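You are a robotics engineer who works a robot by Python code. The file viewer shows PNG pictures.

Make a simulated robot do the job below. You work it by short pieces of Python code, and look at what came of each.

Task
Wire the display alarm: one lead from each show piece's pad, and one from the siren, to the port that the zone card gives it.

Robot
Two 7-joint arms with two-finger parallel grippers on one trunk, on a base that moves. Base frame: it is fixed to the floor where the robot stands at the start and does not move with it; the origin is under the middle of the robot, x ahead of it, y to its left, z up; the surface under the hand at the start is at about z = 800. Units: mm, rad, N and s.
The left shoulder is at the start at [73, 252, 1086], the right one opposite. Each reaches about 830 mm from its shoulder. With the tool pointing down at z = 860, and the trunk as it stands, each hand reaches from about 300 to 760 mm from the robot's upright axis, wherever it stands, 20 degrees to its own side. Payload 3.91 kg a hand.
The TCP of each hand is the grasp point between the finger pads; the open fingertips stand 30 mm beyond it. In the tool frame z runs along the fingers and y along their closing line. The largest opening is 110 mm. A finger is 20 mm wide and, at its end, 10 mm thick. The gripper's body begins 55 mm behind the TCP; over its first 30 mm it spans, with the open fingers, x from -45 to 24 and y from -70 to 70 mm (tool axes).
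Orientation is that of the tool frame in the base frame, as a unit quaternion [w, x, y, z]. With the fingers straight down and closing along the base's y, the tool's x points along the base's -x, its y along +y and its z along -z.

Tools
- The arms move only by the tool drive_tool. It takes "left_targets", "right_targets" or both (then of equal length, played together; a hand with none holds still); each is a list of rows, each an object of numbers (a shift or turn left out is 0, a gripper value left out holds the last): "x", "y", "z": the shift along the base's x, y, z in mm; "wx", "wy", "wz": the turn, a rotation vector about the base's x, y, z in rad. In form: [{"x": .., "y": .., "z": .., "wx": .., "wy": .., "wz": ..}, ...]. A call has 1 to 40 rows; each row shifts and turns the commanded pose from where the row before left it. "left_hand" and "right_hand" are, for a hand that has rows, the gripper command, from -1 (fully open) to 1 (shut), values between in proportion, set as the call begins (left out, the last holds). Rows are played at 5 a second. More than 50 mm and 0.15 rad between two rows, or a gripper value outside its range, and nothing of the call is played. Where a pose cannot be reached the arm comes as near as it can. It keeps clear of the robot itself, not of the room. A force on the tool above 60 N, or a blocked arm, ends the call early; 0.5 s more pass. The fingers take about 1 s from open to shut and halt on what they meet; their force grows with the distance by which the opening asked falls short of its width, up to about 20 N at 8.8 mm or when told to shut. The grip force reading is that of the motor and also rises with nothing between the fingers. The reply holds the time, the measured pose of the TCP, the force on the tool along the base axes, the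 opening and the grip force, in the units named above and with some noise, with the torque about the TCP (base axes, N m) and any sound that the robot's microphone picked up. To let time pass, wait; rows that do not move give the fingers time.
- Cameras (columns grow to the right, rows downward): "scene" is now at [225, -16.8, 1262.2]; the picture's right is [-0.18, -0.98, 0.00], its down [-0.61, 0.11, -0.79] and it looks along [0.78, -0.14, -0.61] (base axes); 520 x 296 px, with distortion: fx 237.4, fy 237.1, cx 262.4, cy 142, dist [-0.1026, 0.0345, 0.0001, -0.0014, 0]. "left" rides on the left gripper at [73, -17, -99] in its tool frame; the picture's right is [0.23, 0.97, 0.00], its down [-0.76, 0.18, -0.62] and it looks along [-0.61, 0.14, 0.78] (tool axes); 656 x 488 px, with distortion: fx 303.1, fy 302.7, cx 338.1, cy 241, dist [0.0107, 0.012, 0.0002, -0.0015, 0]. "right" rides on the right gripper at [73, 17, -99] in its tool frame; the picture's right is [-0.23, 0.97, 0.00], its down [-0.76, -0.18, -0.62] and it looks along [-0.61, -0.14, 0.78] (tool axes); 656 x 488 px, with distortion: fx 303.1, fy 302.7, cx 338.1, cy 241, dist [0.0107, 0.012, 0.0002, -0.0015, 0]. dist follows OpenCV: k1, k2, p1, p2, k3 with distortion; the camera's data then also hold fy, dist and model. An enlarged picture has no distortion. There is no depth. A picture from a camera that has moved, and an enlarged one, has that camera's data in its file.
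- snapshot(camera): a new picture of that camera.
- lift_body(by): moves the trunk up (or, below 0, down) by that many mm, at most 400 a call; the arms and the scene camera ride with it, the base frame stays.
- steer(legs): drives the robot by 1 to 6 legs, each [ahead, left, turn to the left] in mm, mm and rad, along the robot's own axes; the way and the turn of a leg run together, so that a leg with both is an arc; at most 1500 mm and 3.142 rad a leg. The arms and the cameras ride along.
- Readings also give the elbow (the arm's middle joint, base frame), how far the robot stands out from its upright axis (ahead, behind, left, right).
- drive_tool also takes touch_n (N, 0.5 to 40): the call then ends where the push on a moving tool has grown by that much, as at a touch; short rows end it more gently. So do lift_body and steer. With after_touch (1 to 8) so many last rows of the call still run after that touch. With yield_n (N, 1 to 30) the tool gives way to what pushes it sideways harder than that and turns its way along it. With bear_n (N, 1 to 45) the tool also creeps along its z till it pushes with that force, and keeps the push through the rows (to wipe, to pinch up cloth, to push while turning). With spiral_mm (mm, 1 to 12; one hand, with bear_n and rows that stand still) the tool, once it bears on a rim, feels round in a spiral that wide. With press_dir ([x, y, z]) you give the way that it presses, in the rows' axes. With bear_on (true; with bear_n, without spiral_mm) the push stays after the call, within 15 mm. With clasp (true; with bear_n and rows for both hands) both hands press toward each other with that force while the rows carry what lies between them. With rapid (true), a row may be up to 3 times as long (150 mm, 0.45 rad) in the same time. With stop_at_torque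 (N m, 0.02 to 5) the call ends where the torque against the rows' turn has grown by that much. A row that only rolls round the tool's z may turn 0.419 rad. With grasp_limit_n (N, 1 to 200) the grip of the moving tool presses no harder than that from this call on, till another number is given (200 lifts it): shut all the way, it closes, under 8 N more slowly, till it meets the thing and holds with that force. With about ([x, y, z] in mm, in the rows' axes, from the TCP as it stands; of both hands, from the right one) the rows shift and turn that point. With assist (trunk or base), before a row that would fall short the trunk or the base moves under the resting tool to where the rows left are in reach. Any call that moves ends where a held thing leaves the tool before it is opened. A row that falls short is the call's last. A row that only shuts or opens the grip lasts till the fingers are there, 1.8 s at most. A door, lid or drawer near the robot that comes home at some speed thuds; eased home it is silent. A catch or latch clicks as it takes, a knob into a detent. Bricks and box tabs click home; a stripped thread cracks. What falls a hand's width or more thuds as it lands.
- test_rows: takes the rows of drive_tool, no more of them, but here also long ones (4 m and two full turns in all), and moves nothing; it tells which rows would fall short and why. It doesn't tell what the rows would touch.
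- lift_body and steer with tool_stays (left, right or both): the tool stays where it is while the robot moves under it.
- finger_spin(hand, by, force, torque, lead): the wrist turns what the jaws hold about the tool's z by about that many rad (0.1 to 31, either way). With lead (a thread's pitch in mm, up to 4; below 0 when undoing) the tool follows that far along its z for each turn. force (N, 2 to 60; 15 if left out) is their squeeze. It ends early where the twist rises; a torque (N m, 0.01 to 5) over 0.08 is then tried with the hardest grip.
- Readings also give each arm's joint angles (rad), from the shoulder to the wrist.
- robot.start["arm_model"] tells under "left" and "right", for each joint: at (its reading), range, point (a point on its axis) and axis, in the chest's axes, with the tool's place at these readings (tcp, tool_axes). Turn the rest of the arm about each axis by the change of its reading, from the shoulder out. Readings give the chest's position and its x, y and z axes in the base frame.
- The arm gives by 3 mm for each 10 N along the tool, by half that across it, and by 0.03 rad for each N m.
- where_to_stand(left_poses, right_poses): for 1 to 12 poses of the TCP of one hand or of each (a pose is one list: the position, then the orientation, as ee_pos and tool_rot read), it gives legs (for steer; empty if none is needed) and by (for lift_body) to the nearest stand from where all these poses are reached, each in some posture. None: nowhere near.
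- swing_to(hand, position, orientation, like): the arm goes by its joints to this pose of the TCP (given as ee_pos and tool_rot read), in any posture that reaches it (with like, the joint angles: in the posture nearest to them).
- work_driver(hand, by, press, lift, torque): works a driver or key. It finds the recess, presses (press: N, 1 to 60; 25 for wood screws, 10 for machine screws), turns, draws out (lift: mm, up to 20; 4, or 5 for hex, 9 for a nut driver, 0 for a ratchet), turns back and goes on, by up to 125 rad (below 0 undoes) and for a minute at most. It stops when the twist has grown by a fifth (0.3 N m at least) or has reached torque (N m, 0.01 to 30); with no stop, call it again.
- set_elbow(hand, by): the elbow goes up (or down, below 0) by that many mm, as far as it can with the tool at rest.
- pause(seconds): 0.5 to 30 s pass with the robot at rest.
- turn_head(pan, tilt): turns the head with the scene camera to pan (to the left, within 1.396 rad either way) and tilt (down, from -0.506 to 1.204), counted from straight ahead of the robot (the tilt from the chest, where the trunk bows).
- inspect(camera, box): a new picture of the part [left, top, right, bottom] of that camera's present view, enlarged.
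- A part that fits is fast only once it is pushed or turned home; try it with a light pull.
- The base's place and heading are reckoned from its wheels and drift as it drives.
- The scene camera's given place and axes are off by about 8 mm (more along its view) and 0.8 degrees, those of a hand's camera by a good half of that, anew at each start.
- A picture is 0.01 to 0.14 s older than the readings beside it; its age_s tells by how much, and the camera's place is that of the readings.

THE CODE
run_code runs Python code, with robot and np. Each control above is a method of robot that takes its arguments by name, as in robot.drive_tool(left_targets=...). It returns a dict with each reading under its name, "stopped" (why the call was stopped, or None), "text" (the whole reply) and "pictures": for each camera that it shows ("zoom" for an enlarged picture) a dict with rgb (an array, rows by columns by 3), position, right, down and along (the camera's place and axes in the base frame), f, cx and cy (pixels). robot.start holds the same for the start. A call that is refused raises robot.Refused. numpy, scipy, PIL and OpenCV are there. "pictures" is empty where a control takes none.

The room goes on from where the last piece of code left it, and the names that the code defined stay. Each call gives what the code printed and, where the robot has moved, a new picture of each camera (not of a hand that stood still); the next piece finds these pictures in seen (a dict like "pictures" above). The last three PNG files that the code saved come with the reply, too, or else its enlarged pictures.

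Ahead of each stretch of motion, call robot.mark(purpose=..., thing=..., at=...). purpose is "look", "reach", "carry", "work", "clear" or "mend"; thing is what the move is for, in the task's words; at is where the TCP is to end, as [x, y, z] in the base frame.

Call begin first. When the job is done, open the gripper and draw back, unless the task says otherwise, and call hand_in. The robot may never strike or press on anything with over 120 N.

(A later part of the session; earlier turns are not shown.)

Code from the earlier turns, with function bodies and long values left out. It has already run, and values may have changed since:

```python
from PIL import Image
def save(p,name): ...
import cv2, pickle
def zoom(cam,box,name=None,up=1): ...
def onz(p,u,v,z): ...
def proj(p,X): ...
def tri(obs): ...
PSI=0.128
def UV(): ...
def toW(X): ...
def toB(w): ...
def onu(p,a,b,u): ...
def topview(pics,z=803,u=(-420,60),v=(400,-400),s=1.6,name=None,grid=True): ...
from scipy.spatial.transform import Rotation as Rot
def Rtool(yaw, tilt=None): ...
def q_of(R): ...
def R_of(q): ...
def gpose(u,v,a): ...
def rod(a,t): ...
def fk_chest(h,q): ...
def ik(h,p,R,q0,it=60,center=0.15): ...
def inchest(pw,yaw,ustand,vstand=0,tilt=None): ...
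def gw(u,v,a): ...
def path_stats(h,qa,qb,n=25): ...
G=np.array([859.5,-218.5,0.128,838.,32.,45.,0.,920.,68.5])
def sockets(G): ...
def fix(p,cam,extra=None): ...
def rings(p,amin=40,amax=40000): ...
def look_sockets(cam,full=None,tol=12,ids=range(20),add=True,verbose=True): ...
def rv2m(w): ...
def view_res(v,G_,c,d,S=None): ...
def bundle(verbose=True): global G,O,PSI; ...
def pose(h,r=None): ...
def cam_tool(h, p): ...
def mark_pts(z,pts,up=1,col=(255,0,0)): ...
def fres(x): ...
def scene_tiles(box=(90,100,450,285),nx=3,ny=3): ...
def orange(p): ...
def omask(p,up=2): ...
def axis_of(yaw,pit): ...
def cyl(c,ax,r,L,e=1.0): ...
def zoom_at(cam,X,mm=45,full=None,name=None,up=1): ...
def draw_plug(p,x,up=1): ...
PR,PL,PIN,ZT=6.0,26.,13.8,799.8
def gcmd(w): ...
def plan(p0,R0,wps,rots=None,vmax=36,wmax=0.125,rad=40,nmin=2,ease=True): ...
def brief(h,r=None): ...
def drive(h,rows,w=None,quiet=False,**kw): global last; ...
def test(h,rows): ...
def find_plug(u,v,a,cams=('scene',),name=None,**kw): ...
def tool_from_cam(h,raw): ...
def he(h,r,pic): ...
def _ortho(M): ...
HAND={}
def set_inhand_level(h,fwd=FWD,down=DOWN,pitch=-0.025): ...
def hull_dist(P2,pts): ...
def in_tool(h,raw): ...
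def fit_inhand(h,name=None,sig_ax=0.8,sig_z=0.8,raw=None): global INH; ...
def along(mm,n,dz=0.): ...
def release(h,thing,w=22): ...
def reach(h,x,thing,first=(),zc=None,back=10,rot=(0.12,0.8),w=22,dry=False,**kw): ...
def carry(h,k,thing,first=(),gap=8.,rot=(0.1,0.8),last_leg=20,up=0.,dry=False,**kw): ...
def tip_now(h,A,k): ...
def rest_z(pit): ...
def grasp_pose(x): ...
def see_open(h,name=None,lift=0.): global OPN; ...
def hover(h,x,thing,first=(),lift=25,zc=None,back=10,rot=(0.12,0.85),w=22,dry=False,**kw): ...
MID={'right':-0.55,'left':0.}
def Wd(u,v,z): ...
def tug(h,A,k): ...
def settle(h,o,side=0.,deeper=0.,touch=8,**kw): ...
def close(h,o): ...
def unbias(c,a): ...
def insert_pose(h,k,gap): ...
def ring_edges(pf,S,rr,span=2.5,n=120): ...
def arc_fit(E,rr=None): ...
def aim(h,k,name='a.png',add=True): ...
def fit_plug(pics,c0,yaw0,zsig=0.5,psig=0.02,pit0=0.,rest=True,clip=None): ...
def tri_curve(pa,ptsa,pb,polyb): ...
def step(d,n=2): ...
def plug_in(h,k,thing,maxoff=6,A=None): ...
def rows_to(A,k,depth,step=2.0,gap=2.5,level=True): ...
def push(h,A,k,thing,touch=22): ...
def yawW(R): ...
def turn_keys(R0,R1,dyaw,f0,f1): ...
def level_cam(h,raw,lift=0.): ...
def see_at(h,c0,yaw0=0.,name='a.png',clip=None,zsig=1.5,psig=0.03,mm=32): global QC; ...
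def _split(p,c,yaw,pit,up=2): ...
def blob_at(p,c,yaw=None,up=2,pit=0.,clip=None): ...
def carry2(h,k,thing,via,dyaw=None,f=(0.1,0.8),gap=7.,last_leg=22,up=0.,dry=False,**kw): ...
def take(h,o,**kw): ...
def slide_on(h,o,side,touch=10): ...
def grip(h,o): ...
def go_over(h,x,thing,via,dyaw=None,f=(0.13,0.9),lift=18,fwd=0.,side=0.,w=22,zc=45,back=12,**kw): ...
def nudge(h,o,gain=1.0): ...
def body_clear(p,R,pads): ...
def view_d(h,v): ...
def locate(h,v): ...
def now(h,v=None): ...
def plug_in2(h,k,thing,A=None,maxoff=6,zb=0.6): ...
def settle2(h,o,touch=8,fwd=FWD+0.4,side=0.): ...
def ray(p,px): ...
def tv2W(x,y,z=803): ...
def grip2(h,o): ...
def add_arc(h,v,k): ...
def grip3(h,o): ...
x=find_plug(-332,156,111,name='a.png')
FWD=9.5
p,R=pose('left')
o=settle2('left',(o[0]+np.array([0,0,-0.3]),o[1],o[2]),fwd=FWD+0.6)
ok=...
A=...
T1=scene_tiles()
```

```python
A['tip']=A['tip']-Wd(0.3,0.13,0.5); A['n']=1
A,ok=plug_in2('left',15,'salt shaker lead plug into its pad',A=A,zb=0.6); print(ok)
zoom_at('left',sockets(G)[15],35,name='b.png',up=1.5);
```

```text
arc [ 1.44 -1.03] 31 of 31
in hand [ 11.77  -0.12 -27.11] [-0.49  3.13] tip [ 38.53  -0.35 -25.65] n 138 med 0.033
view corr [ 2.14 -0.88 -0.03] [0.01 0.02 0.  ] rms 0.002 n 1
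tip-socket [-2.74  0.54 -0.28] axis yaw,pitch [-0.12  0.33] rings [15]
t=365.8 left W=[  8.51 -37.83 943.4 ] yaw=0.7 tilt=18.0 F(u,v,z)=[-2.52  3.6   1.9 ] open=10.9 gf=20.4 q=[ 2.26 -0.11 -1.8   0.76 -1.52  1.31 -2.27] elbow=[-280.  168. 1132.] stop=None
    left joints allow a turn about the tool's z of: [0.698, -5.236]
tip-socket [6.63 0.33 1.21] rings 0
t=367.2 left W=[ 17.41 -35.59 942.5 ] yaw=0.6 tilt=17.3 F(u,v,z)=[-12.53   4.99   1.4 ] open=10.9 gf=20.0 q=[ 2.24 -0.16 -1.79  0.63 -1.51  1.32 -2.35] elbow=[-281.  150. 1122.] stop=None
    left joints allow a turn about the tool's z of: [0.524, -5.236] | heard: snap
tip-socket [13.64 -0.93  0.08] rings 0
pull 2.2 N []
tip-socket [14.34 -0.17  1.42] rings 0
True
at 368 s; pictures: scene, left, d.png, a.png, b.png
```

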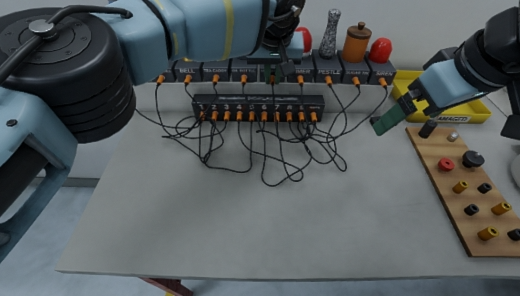

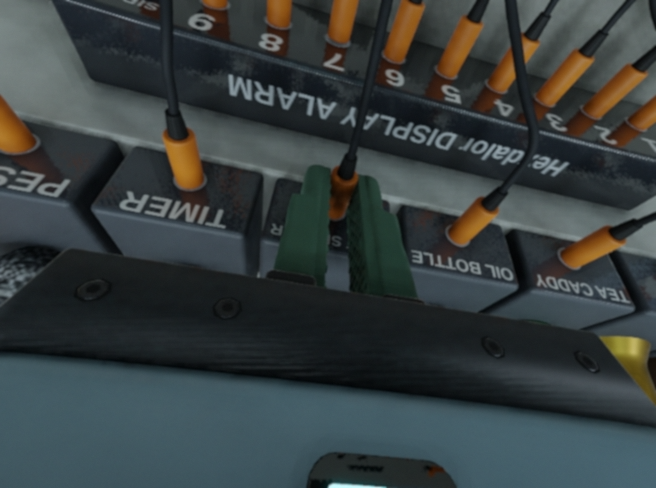

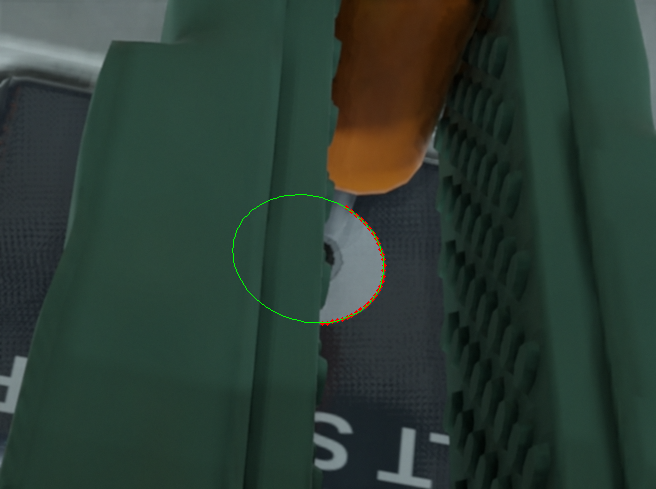

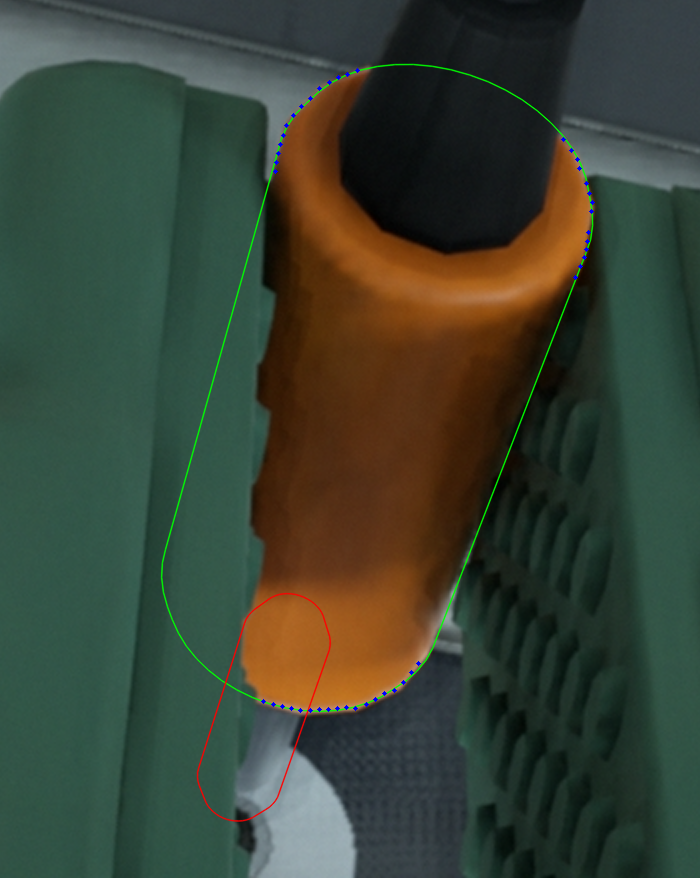

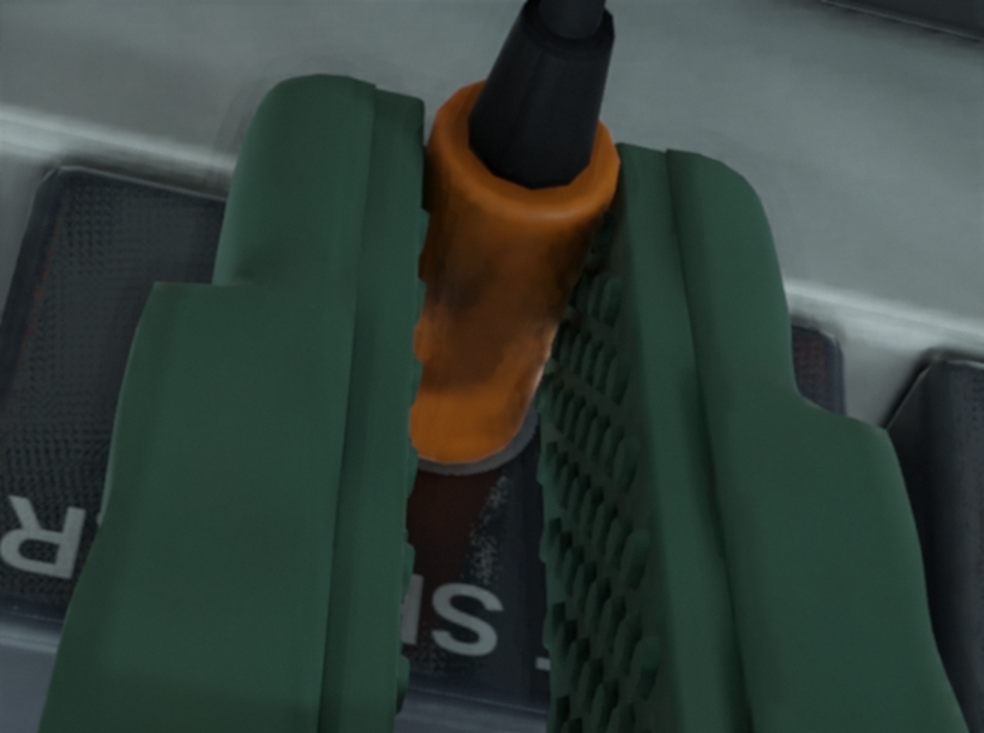

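```python
p,R=pose('left'); park=toB([-215,300,1015]); Rp=Rtool(np.radians(-15)+PSI)
rows=plan(p,R,[p+Wd(-36,0,42),toB([-130,90,1010]),park],[(0.15,R),(0.9,Rp)],vmax=36,rad=40)
t=robot.test_rows(left_targets=rows)['text']; print(len(rows),t)
if 'every row' in t:
    robot.mark(purpose='clear',thing='salt shaker lead plug',at=park.tolist())
    drive('left',[dict(x=0.)],w=22,quiet=True)
    drive('left',rows,left_hand=-1)
zoom('scene',[110,0,270,130],'a.png',2.6)
zoom('scene',[250,0,410,130],'b.png',2.6)
zoom('scene',[150,85,370,200],'c.png',2.6);
```

```text
17 every row is in reach
t=372.4 left W=[-214.9   298.95 1015.9 ] yaw=-15.0 tilt=19.8 F(u,v,z)=[ 0.29 -0.13 -0.1 ] open=109.8 gf=0.1 q=[ 2.64  1.24 -1.81  2.16 -1.49  1.42 -2.5 ] elbow=[-488.  535. 1145.] stop=None
    left joints allow a turn about the tool's z of: [0.349, -5.411]
at 372 s; pictures: scene, left, a.png, b.png, c.png
```

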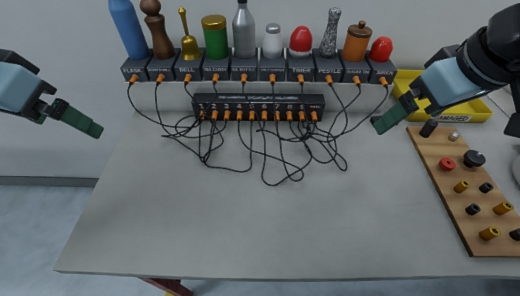

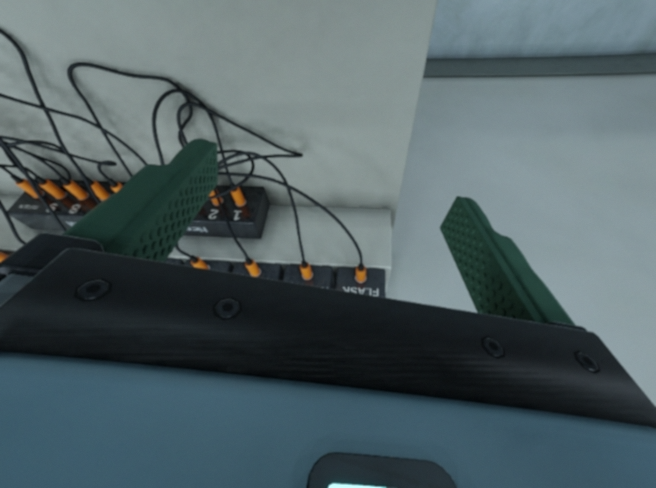

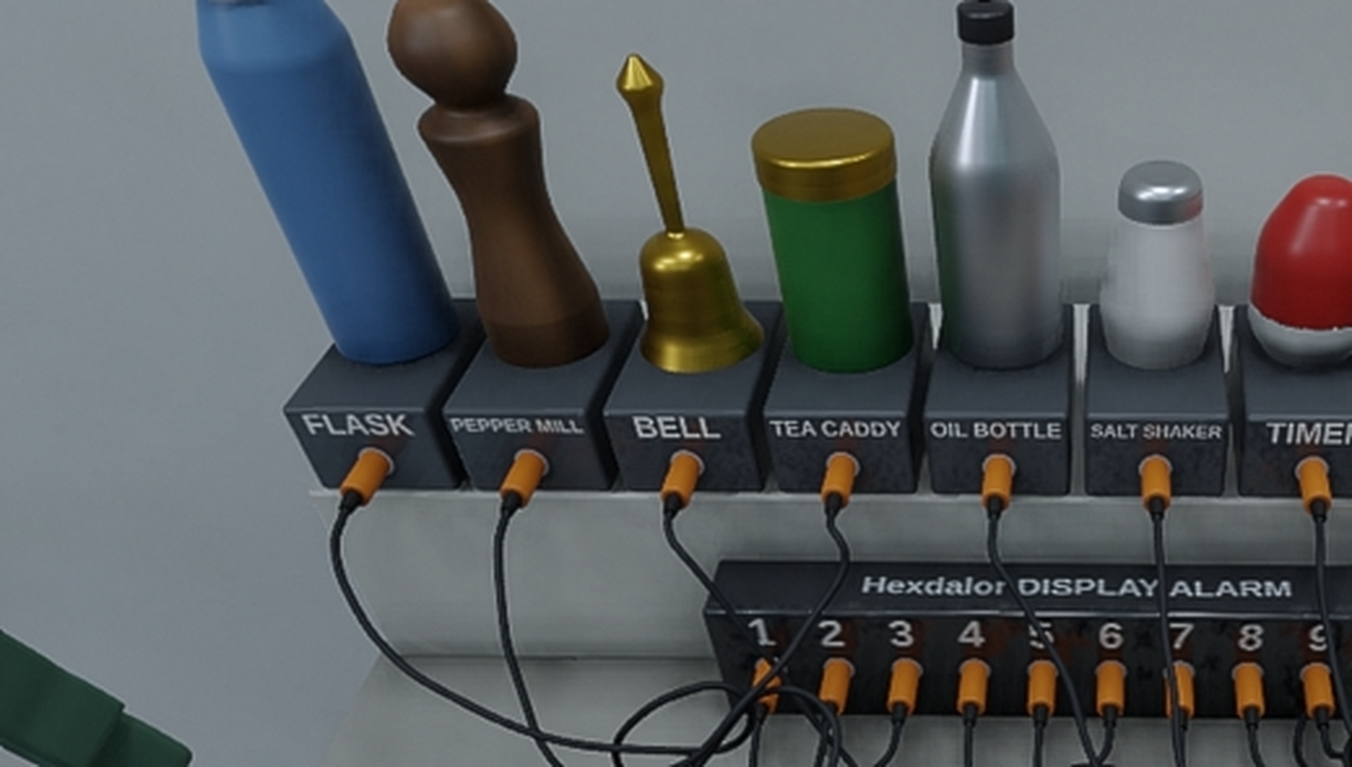

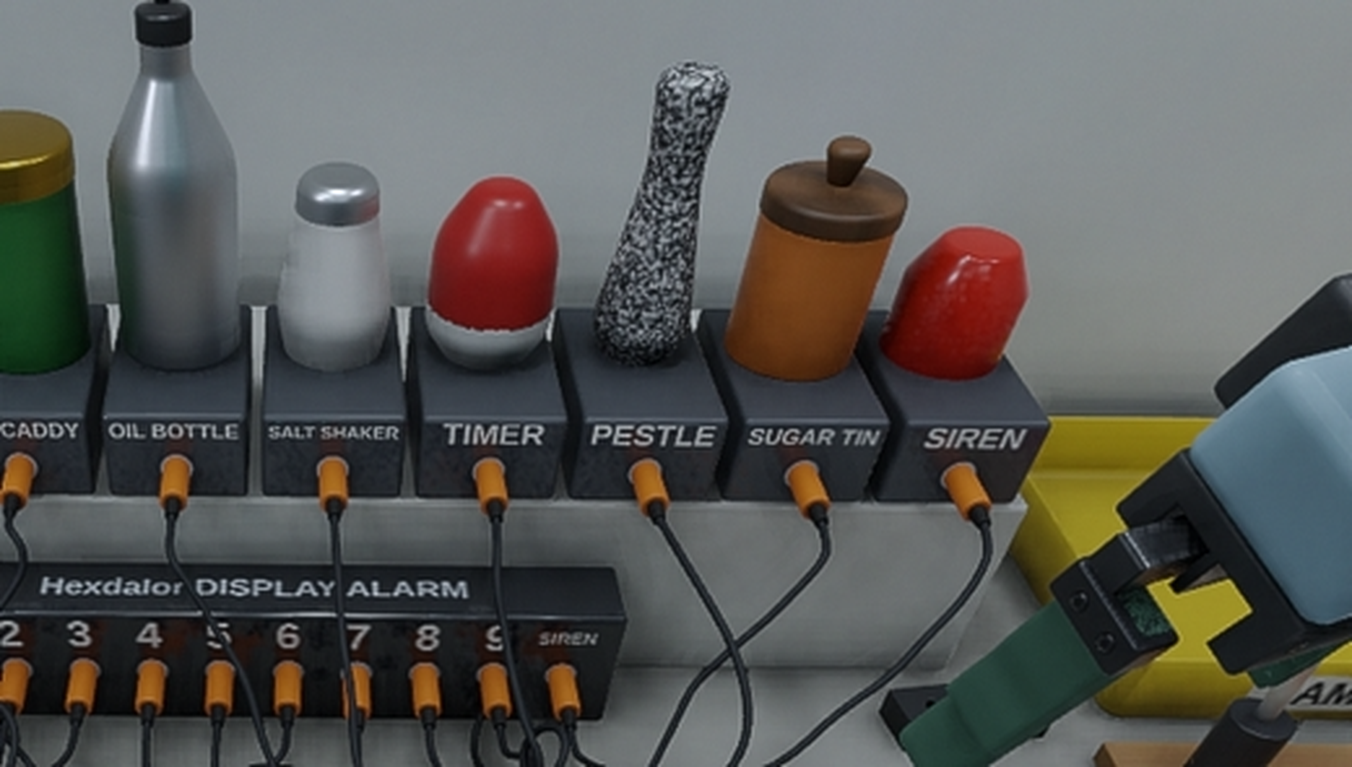

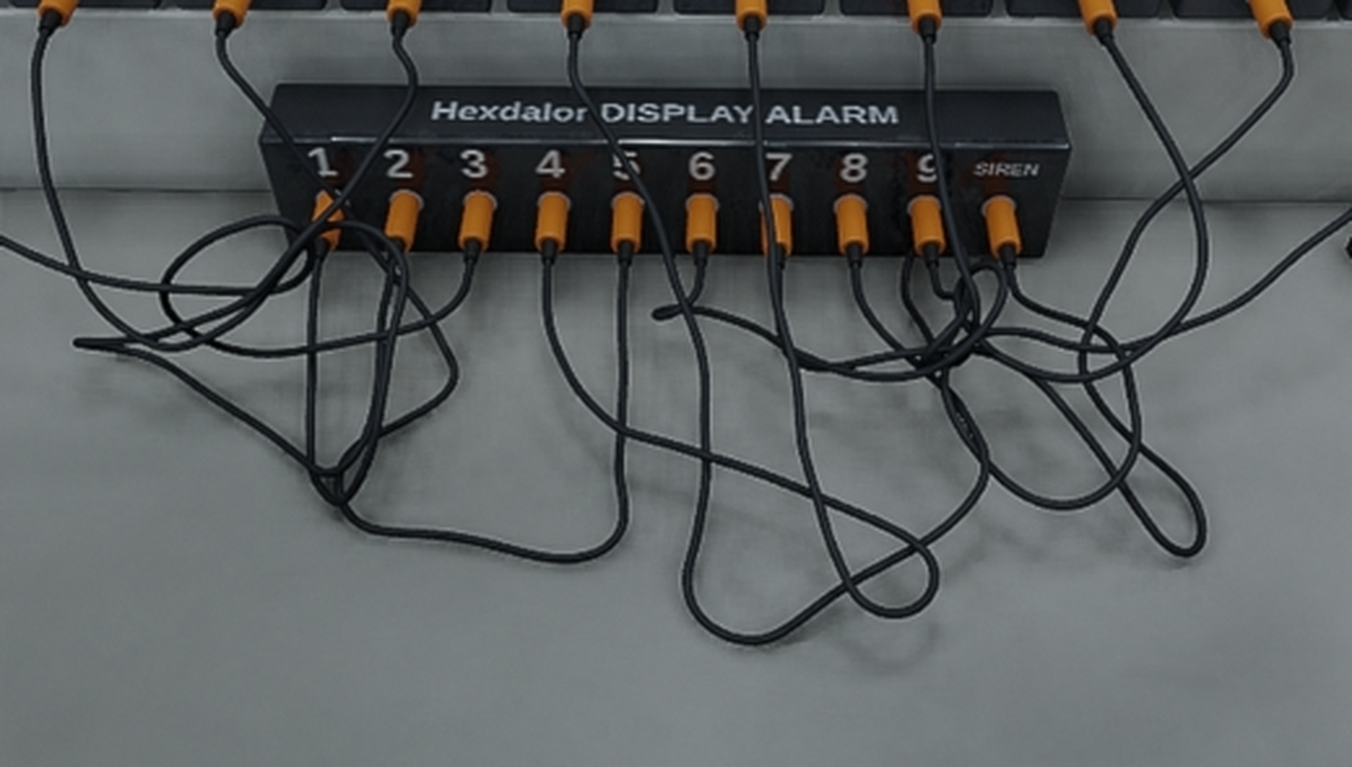

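```python
U,V=UV(); full=robot.snapshot(camera='scene')['pictures']['scene']; tiles=[]
for k in range(20):
    S=sockets(G)[k]; q=zoom_at('scene',S-U*13,20,full=full); c=proj(q,S-U*13)[0]; sc=q['f']/((S-q['position'])@q['along']); hw=int(21*sc)
    im=np.pad(np.asarray(q['rgb']).astype(np.uint8),((200,200),(200,200),(0,0)))
    x0,y0=int(c[0])-hw+200,int(c[1])-hw+200; t=cv2.resize(im[y0:y0+2*hw,x0:x0+2*hw],(260,260),interpolation=cv2.INTER_CUBIC)
    t=np.clip(t*1.3,0,255).astype(np.uint8); f=260/(2*hw)
    cv2.polylines(t,[cv2.convexHull(((proj(q,cyl(S-U*13,U,PR,PL,1.3))+200-[x0,y0])*f).astype(np.int32))],True,(0,255,0),1,cv2.LINE_AA)
    cv2.putText(t,str(k),(4,16),0,0.55,(255,255,0),1); tiles.append(t)
Image.fromarray(np.vstack([np.hstack(tiles[i:i+5]) for i in range(0,20,5)])).save('a.png')
import os; print(sorted(f for f in os.listdir('.') if f.endswith('.png')))
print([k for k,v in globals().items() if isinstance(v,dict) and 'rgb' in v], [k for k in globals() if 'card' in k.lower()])
Image.fromarray(np.asarray(robot.start['pictures']['scene']['rgb']).astype(np.uint8)).resize((1300,740),Image.LANCZOS).save('b.png')
```

```text
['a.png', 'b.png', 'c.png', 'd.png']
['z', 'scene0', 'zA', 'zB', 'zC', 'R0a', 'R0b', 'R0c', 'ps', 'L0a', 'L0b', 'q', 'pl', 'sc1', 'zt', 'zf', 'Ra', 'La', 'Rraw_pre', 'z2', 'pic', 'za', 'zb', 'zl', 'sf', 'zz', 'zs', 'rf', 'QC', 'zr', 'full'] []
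at 372 s; pictures: a.png, b.png
```

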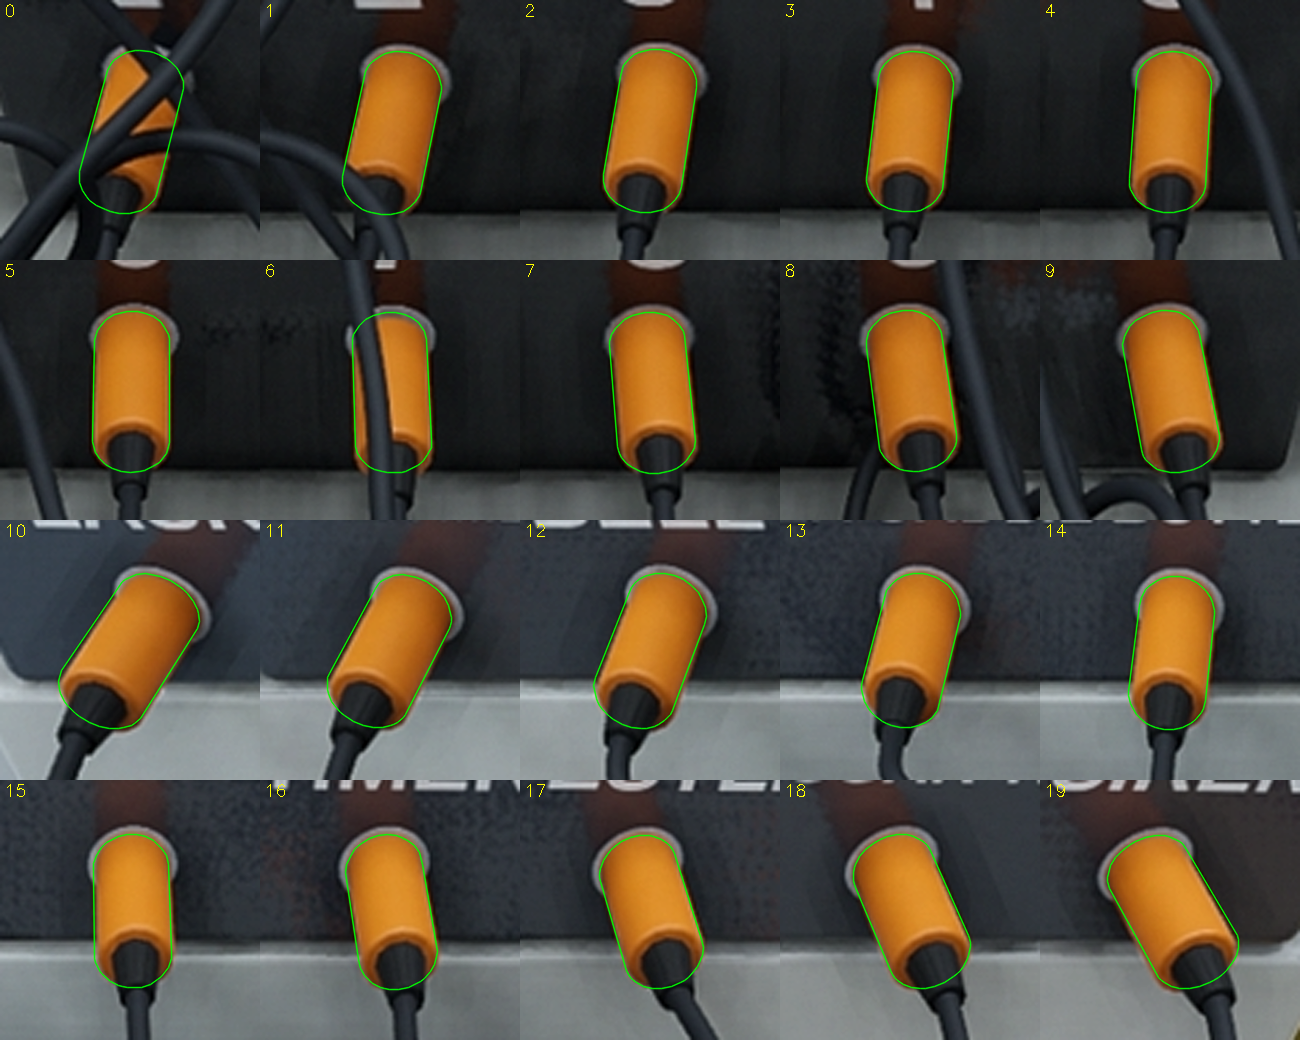

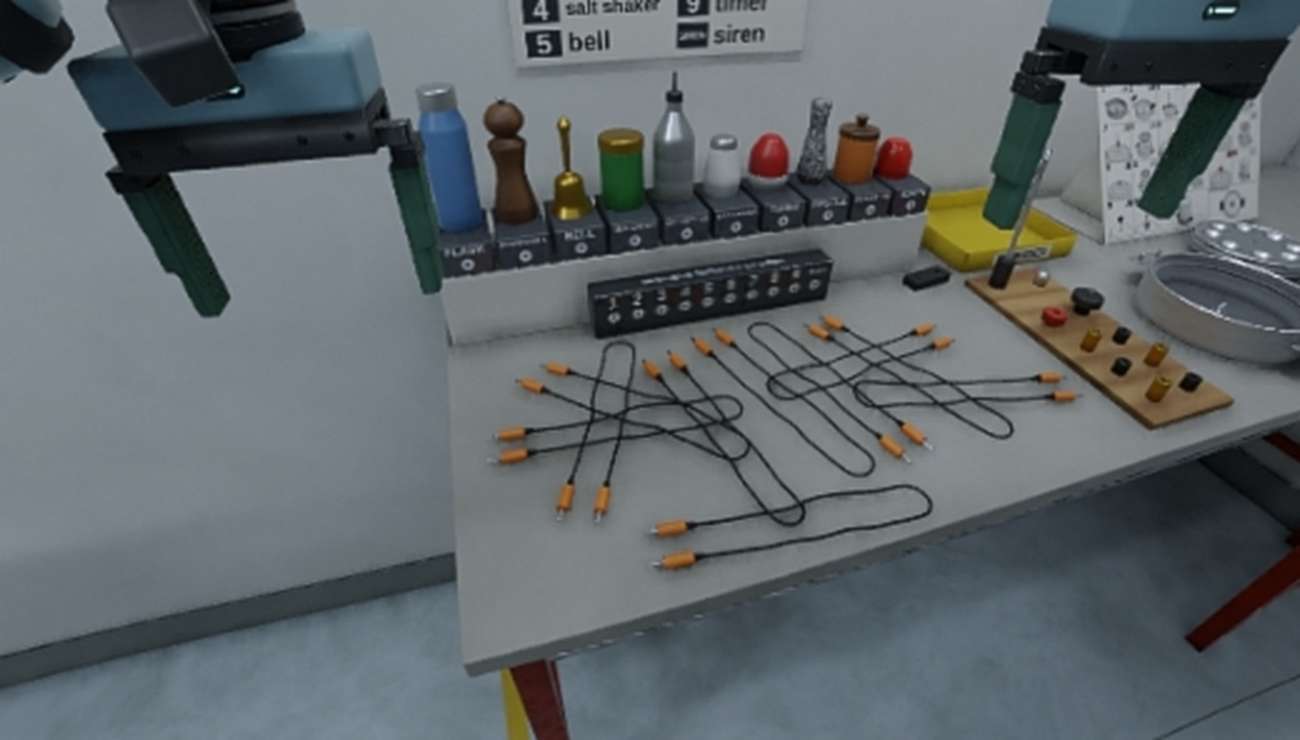

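```python
S=sockets(G)[6]
q=zoom_at('scene',S-U*13,45,name='a.png',up=2.5)
q2=zoom_at('right',S-U*13,45,name='b.png',up=2)
q3=zoom_at('left',S-U*13,45,name='c.png',up=2)
```

```text
at 372 s; pictures: a.png, b.png, c.png
```

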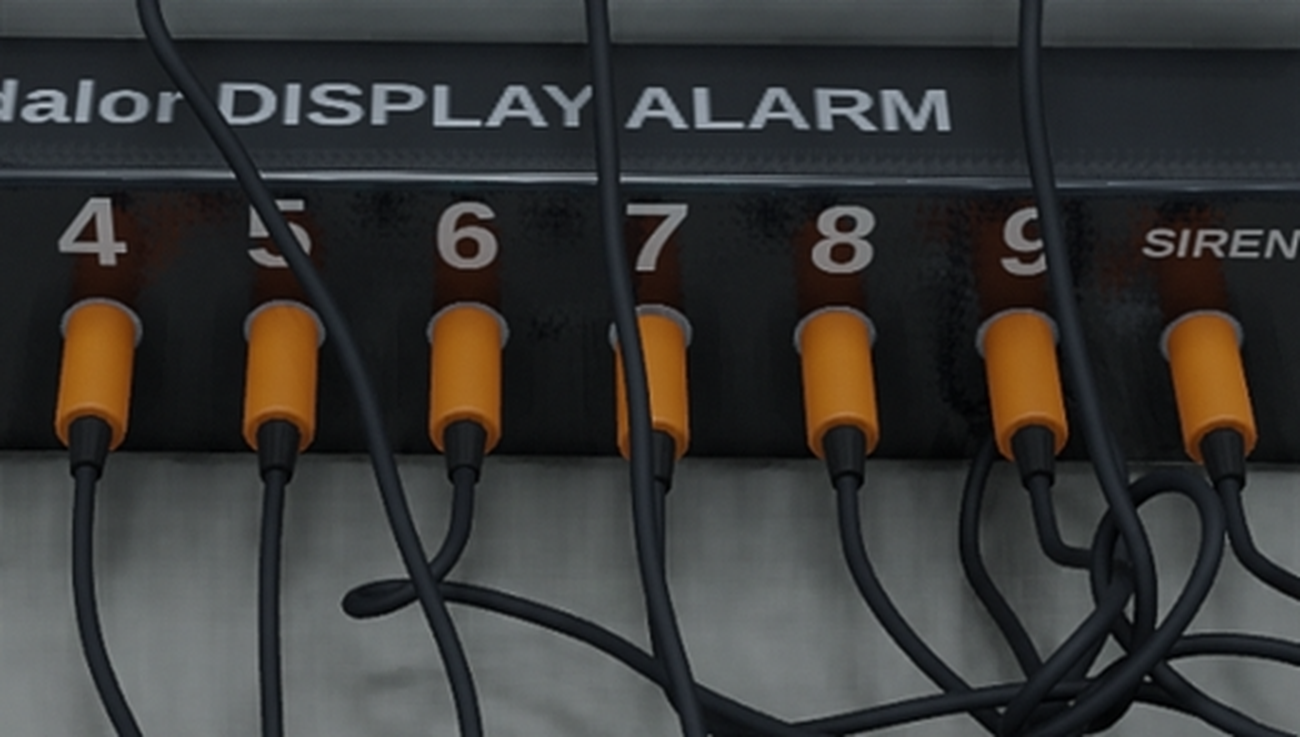

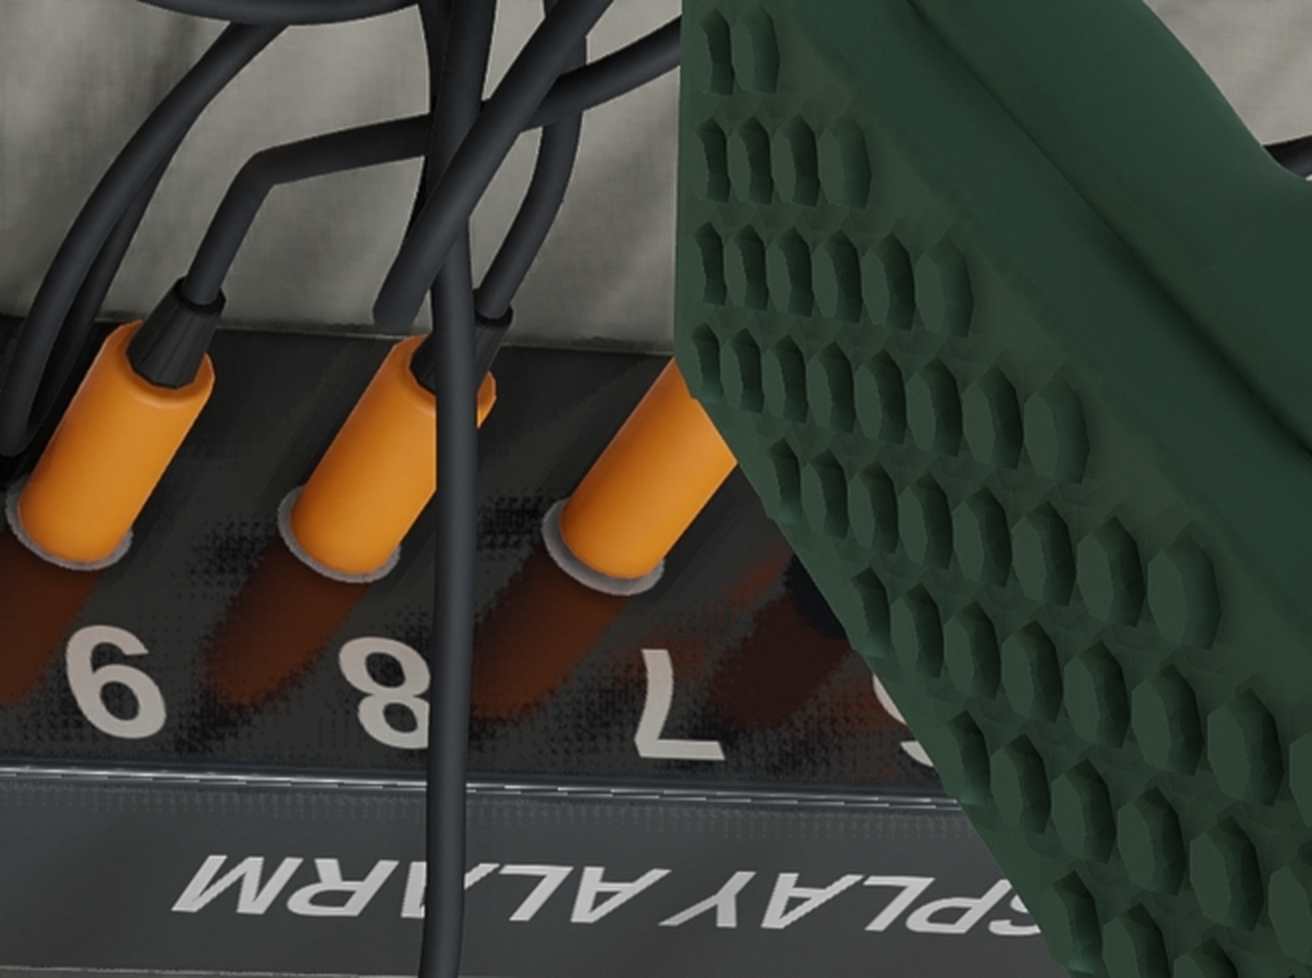

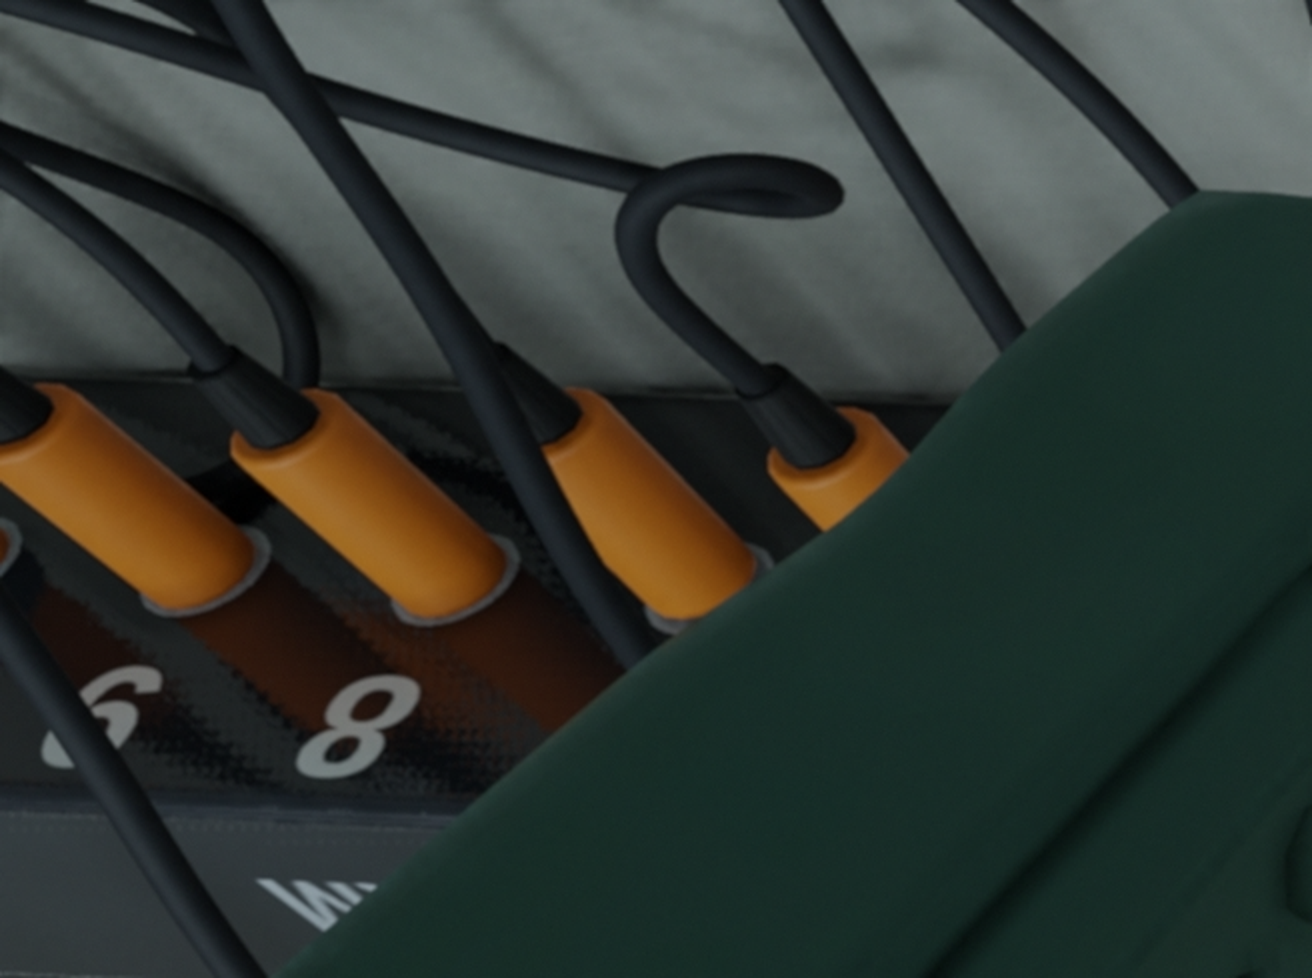

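```python
def tri(pa,pts,pb,curve):
    cv_=np.concatenate([np.linspace(curve[i],curve[i+1],60) for i in range(len(curve)-1)]); cs=np.array(pb['position'])
    for px in pts:
        d=ray(pa,px); best=None
        for w in cv_:
            e=ray(pb,w); M=np.c_[d,-e]; t=np.linalg.lstsq(M,cs-pa['position'],rcond=None)[0]
            P=pa['position']+d*t[0]; err=np.linalg.norm(P-(cs+e*t[1]))
            if best is None or err<best[0]: best=(round(float(err),2),toW(P).round())
        print(px,best)
qs=zoom_at('scene',toB([-60,-55,860]),130,name='a.png',up=2.4)
ql=zoom_at('left',toB([-60,-45,860]),130,name='b.png',up=2)
qr=zoom_at('right',toB([-60,-75,860]),110,name='c.png',up=2)
print(HAND['right'], MID)
```

```text
(array([-0.93, -0.42, 28.44]), array([-0.96,  0.02,  0.29])) {'right': -0.55, 'left': 0.0}
at 372 s; pictures: a.png, b.png, c.png
```

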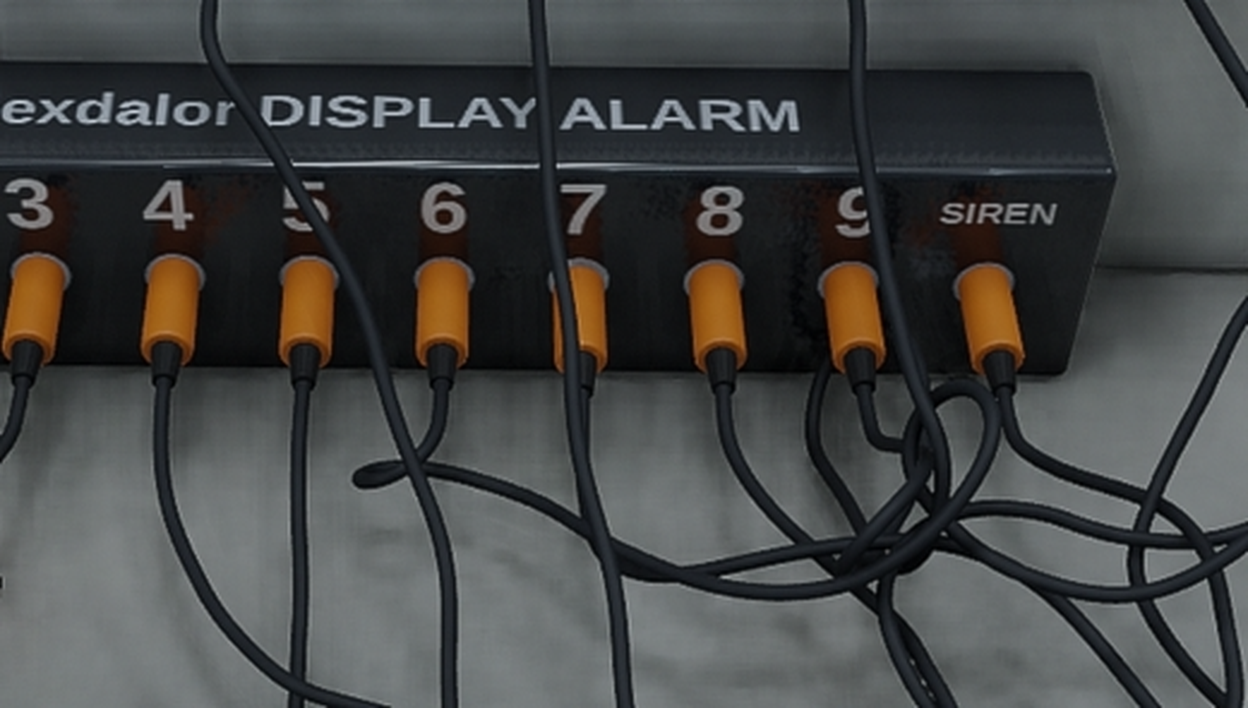

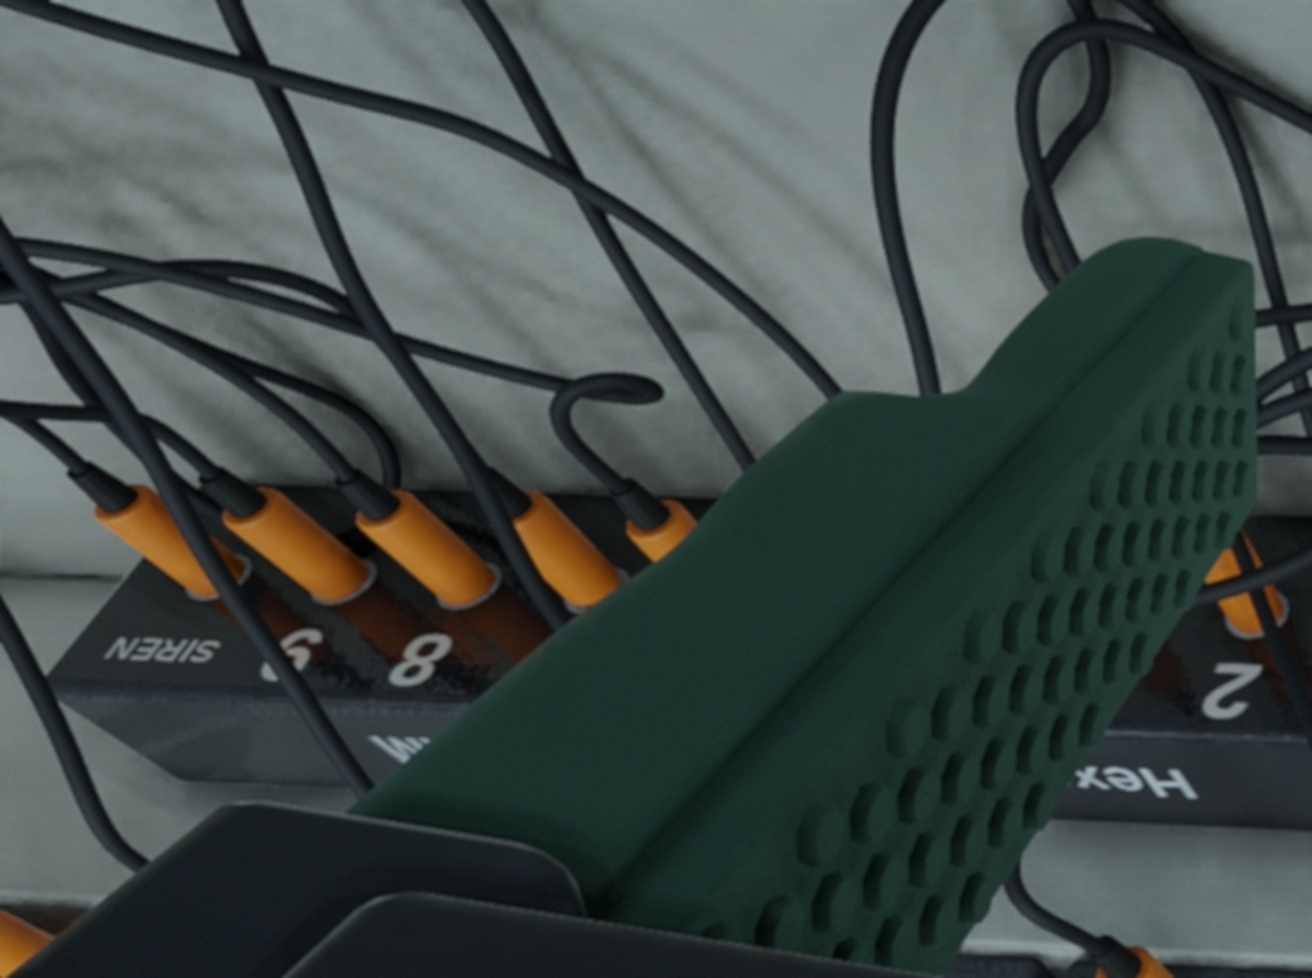

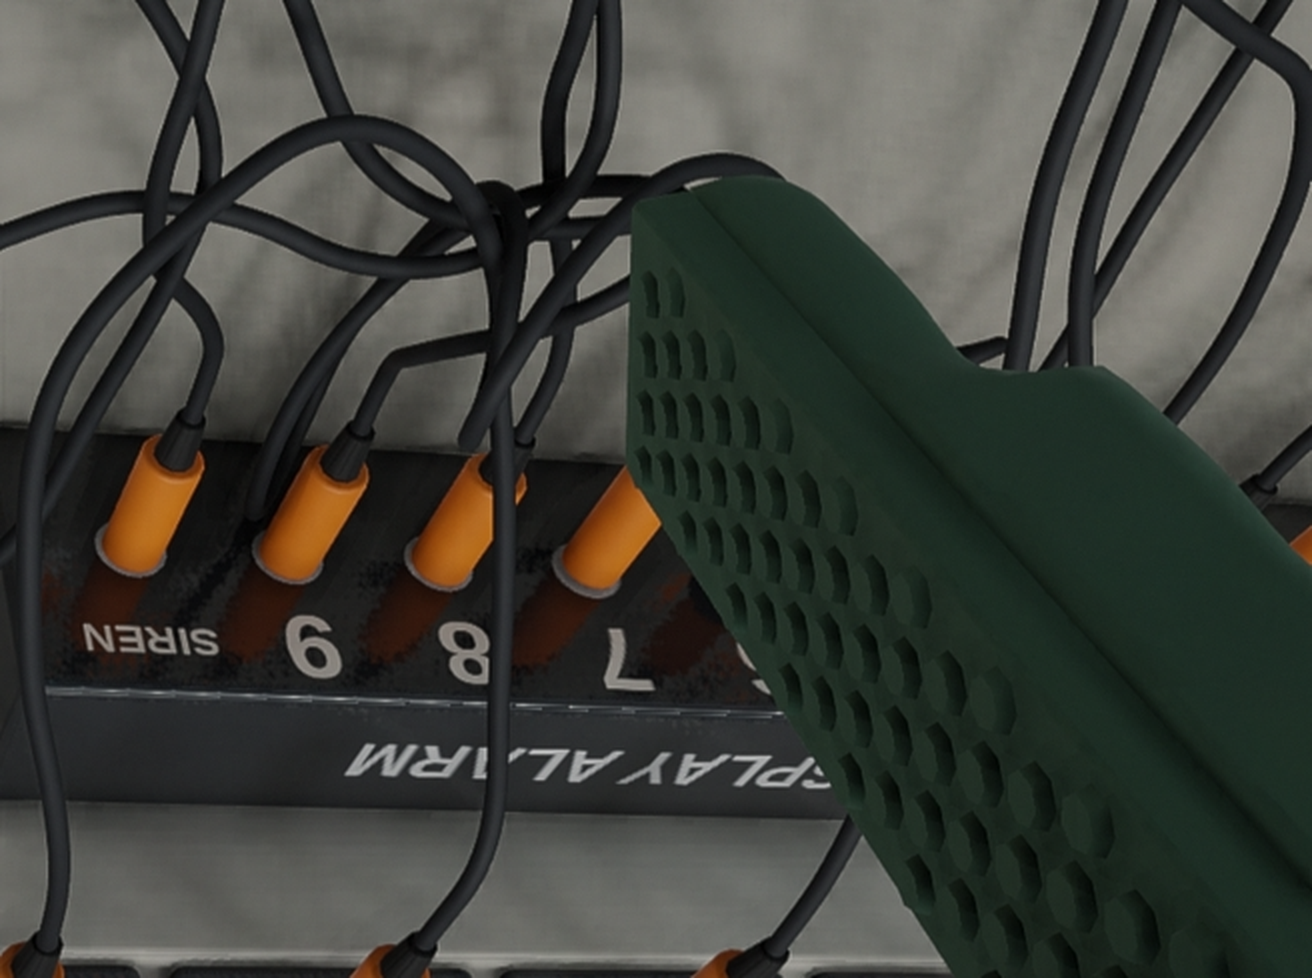

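```python
S_=lambda L:np.array(L)/2.4; L_=lambda L:np.array(L)/2
print('salt'); tri(ql,L_([(555,620),(510,535),(470,455),(400,360),(340,275),(300,170),(260,65)]),qs,S_([(537,0),(548,180),(562,270),(575,420),(590,510),(612,580),(628,708),(640,800)]))
print('timer'); tri(qr,L_([(495,830),(500,650),(503,500),(497,400),(510,280)]),qs,S_([(857,0),(865,160),(895,310),(930,420),(942,480),(930,540)]))
print('pestle'); tri(ql,L_([(560,385),(450,360),(340,322),(230,285)]),qs,S_([(420,470),(520,495),(600,540),(700,585),(800,592),(900,555),(975,480)]))
```

```text
salt
[277.5 310. ] (0.17, array([-11., -42., 850.]))
[255.  267.5] (0.01, array([-29., -44., 841.]))
[235.  227.5] (0.28, array([-44., -46., 833.]))
[200. 180.] (0.12, array([-65., -48., 826.]))
[170.  137.5] (0.03, array([-80., -53., 819.]))
[150.  85.] (0.23, array([-95., -56., 806.]))
[130.   32.5] (0.04, array([-110.,  -59.,  794.]))
timer
[247.5 415. ] (0.2, array([ -27., -103.,  907.]))
[250. 325.] (0.09, array([ -49., -107.,  887.]))
[251.5 250. ] (0.06, array([ -70., -113.,  873.]))
[248.5 200. ] (0.07, array([ -82., -117.,  864.]))
[255. 140.] (0.02, array([ -95., -118.,  852.]))
pestle
[280.  192.5] (0.28, array([-64., -11., 831.]))
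[225. 180.] (0.0, array([  21., -157.,  737.]))
[170. 161.] (0.03, array([-81., -43., 833.]))
[115.  142.5] (0.05, array([-91., -56., 835.]))
at 372 s; pictures: none, as the robot has not moved
```

```python
print('salt'); tri(ql,L_([(365,795),(295,685),(220,575),(150,455),(75,335),(5,235)]),qs,S_([(533,-100),(537,0),(548,180),(562,270),(575,420),(590,510),(612,580),(628,708),(640,800)]))
print('oil'); tri(ql,L_([(555,620),(510,535),(470,455),(400,360),(340,275),(300,170),(260,65)]),qs,S_([(210,0),(215,60),(300,190),(360,300),(400,430),(440,540),(452,708),(452,800)]))
```

```text
salt
[182.5 397.5] (0.07, array([-30., -36., 910.]))
[147.5 342.5] (0.05, array([-52., -38., 900.]))
[110.  287.5] (0.05, array([-72., -41., 890.]))
[ 75.  227.5] (0.12, array([-92., -42., 880.]))
[ 37.5 167.5] (0.05, array([-110.,  -45.,  870.]))
[  2.5 117.5] (0.1, array([-124.,  -50.,  861.]))
oil
[277.5 310. ] (0.03, array([-52.,   6., 882.]))
[255.  267.5] (0.1, array([-63.,  -1., 871.]))
[235.  227.5] (0.19, array([-75.,  -6., 861.]))
[200. 180.] (0.16, array([-90., -12., 853.]))
[170.  137.5] (0.08, array([-104.,  -16.,  846.]))
[150.  85.] (0.08, array([-118.,  -18.,  835.]))
[130.   32.5] (0.16, array([-132.,  -19.,  826.]))
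at 372 s; pictures: none, as the robot has not moved
```

```python
p,R=now('right'); S=sockets(G)[6]; Rg=Rtool(PSI); pg=S-U*(1.5+13+9.5)+[0,0,25.]
ph=pg+Wd(-6,0,17)
print(toW(pg),body_clear(pg+U*2,Rtool(PSI,np.radians(18.5)),[14,15,16]),body_clear(ph,Rg,[14,15,16]))
rows=plan(p,R,[toB([-105,-85,1000]),toB([-60,-39,962]),toB([-43,-39,915]),ph],[(0.6,Rg)],vmax=34,rad=25)
t=robot.test_rows(right_targets=rows)['text']; print(len(rows),t)
if 'every row' in t:
    robot.mark(purpose='reach',thing='sugar tin lead plug in port 7 (not quite home)',at=pg.tolist())
    drive('right',rows,w=21); print(toW(ph))
    o=see_at('right',[FWD+6,0,-25.-17])
```

```text
[-24.   -48.   855.15] [10.5, 3.2, 3.2] [25.9, 23.1, 23.1]
15 every row is in reach
t=375.8 right W=[-28.21 -51.62 873.7 ] yaw=0.0 tilt=20.1 F(u,v,z)=[-0.17  0.32  0.4 ] open=20.6 gf=0.2 q=[ 2.15  0.2  -1.75  1.27 -1.8   1.27 -1.99] elbow=[-261. -305. 1095.] stop=None
    right joints allow a turn about the tool's z of: [5.411, -1.047]
[-30.   -48.   872.15]
plug from the hand [ 12.33   0.41 -41.07] [-0.51  1.2 ] [0.16]
at 376 s; pictures: scene, right, a.png
```

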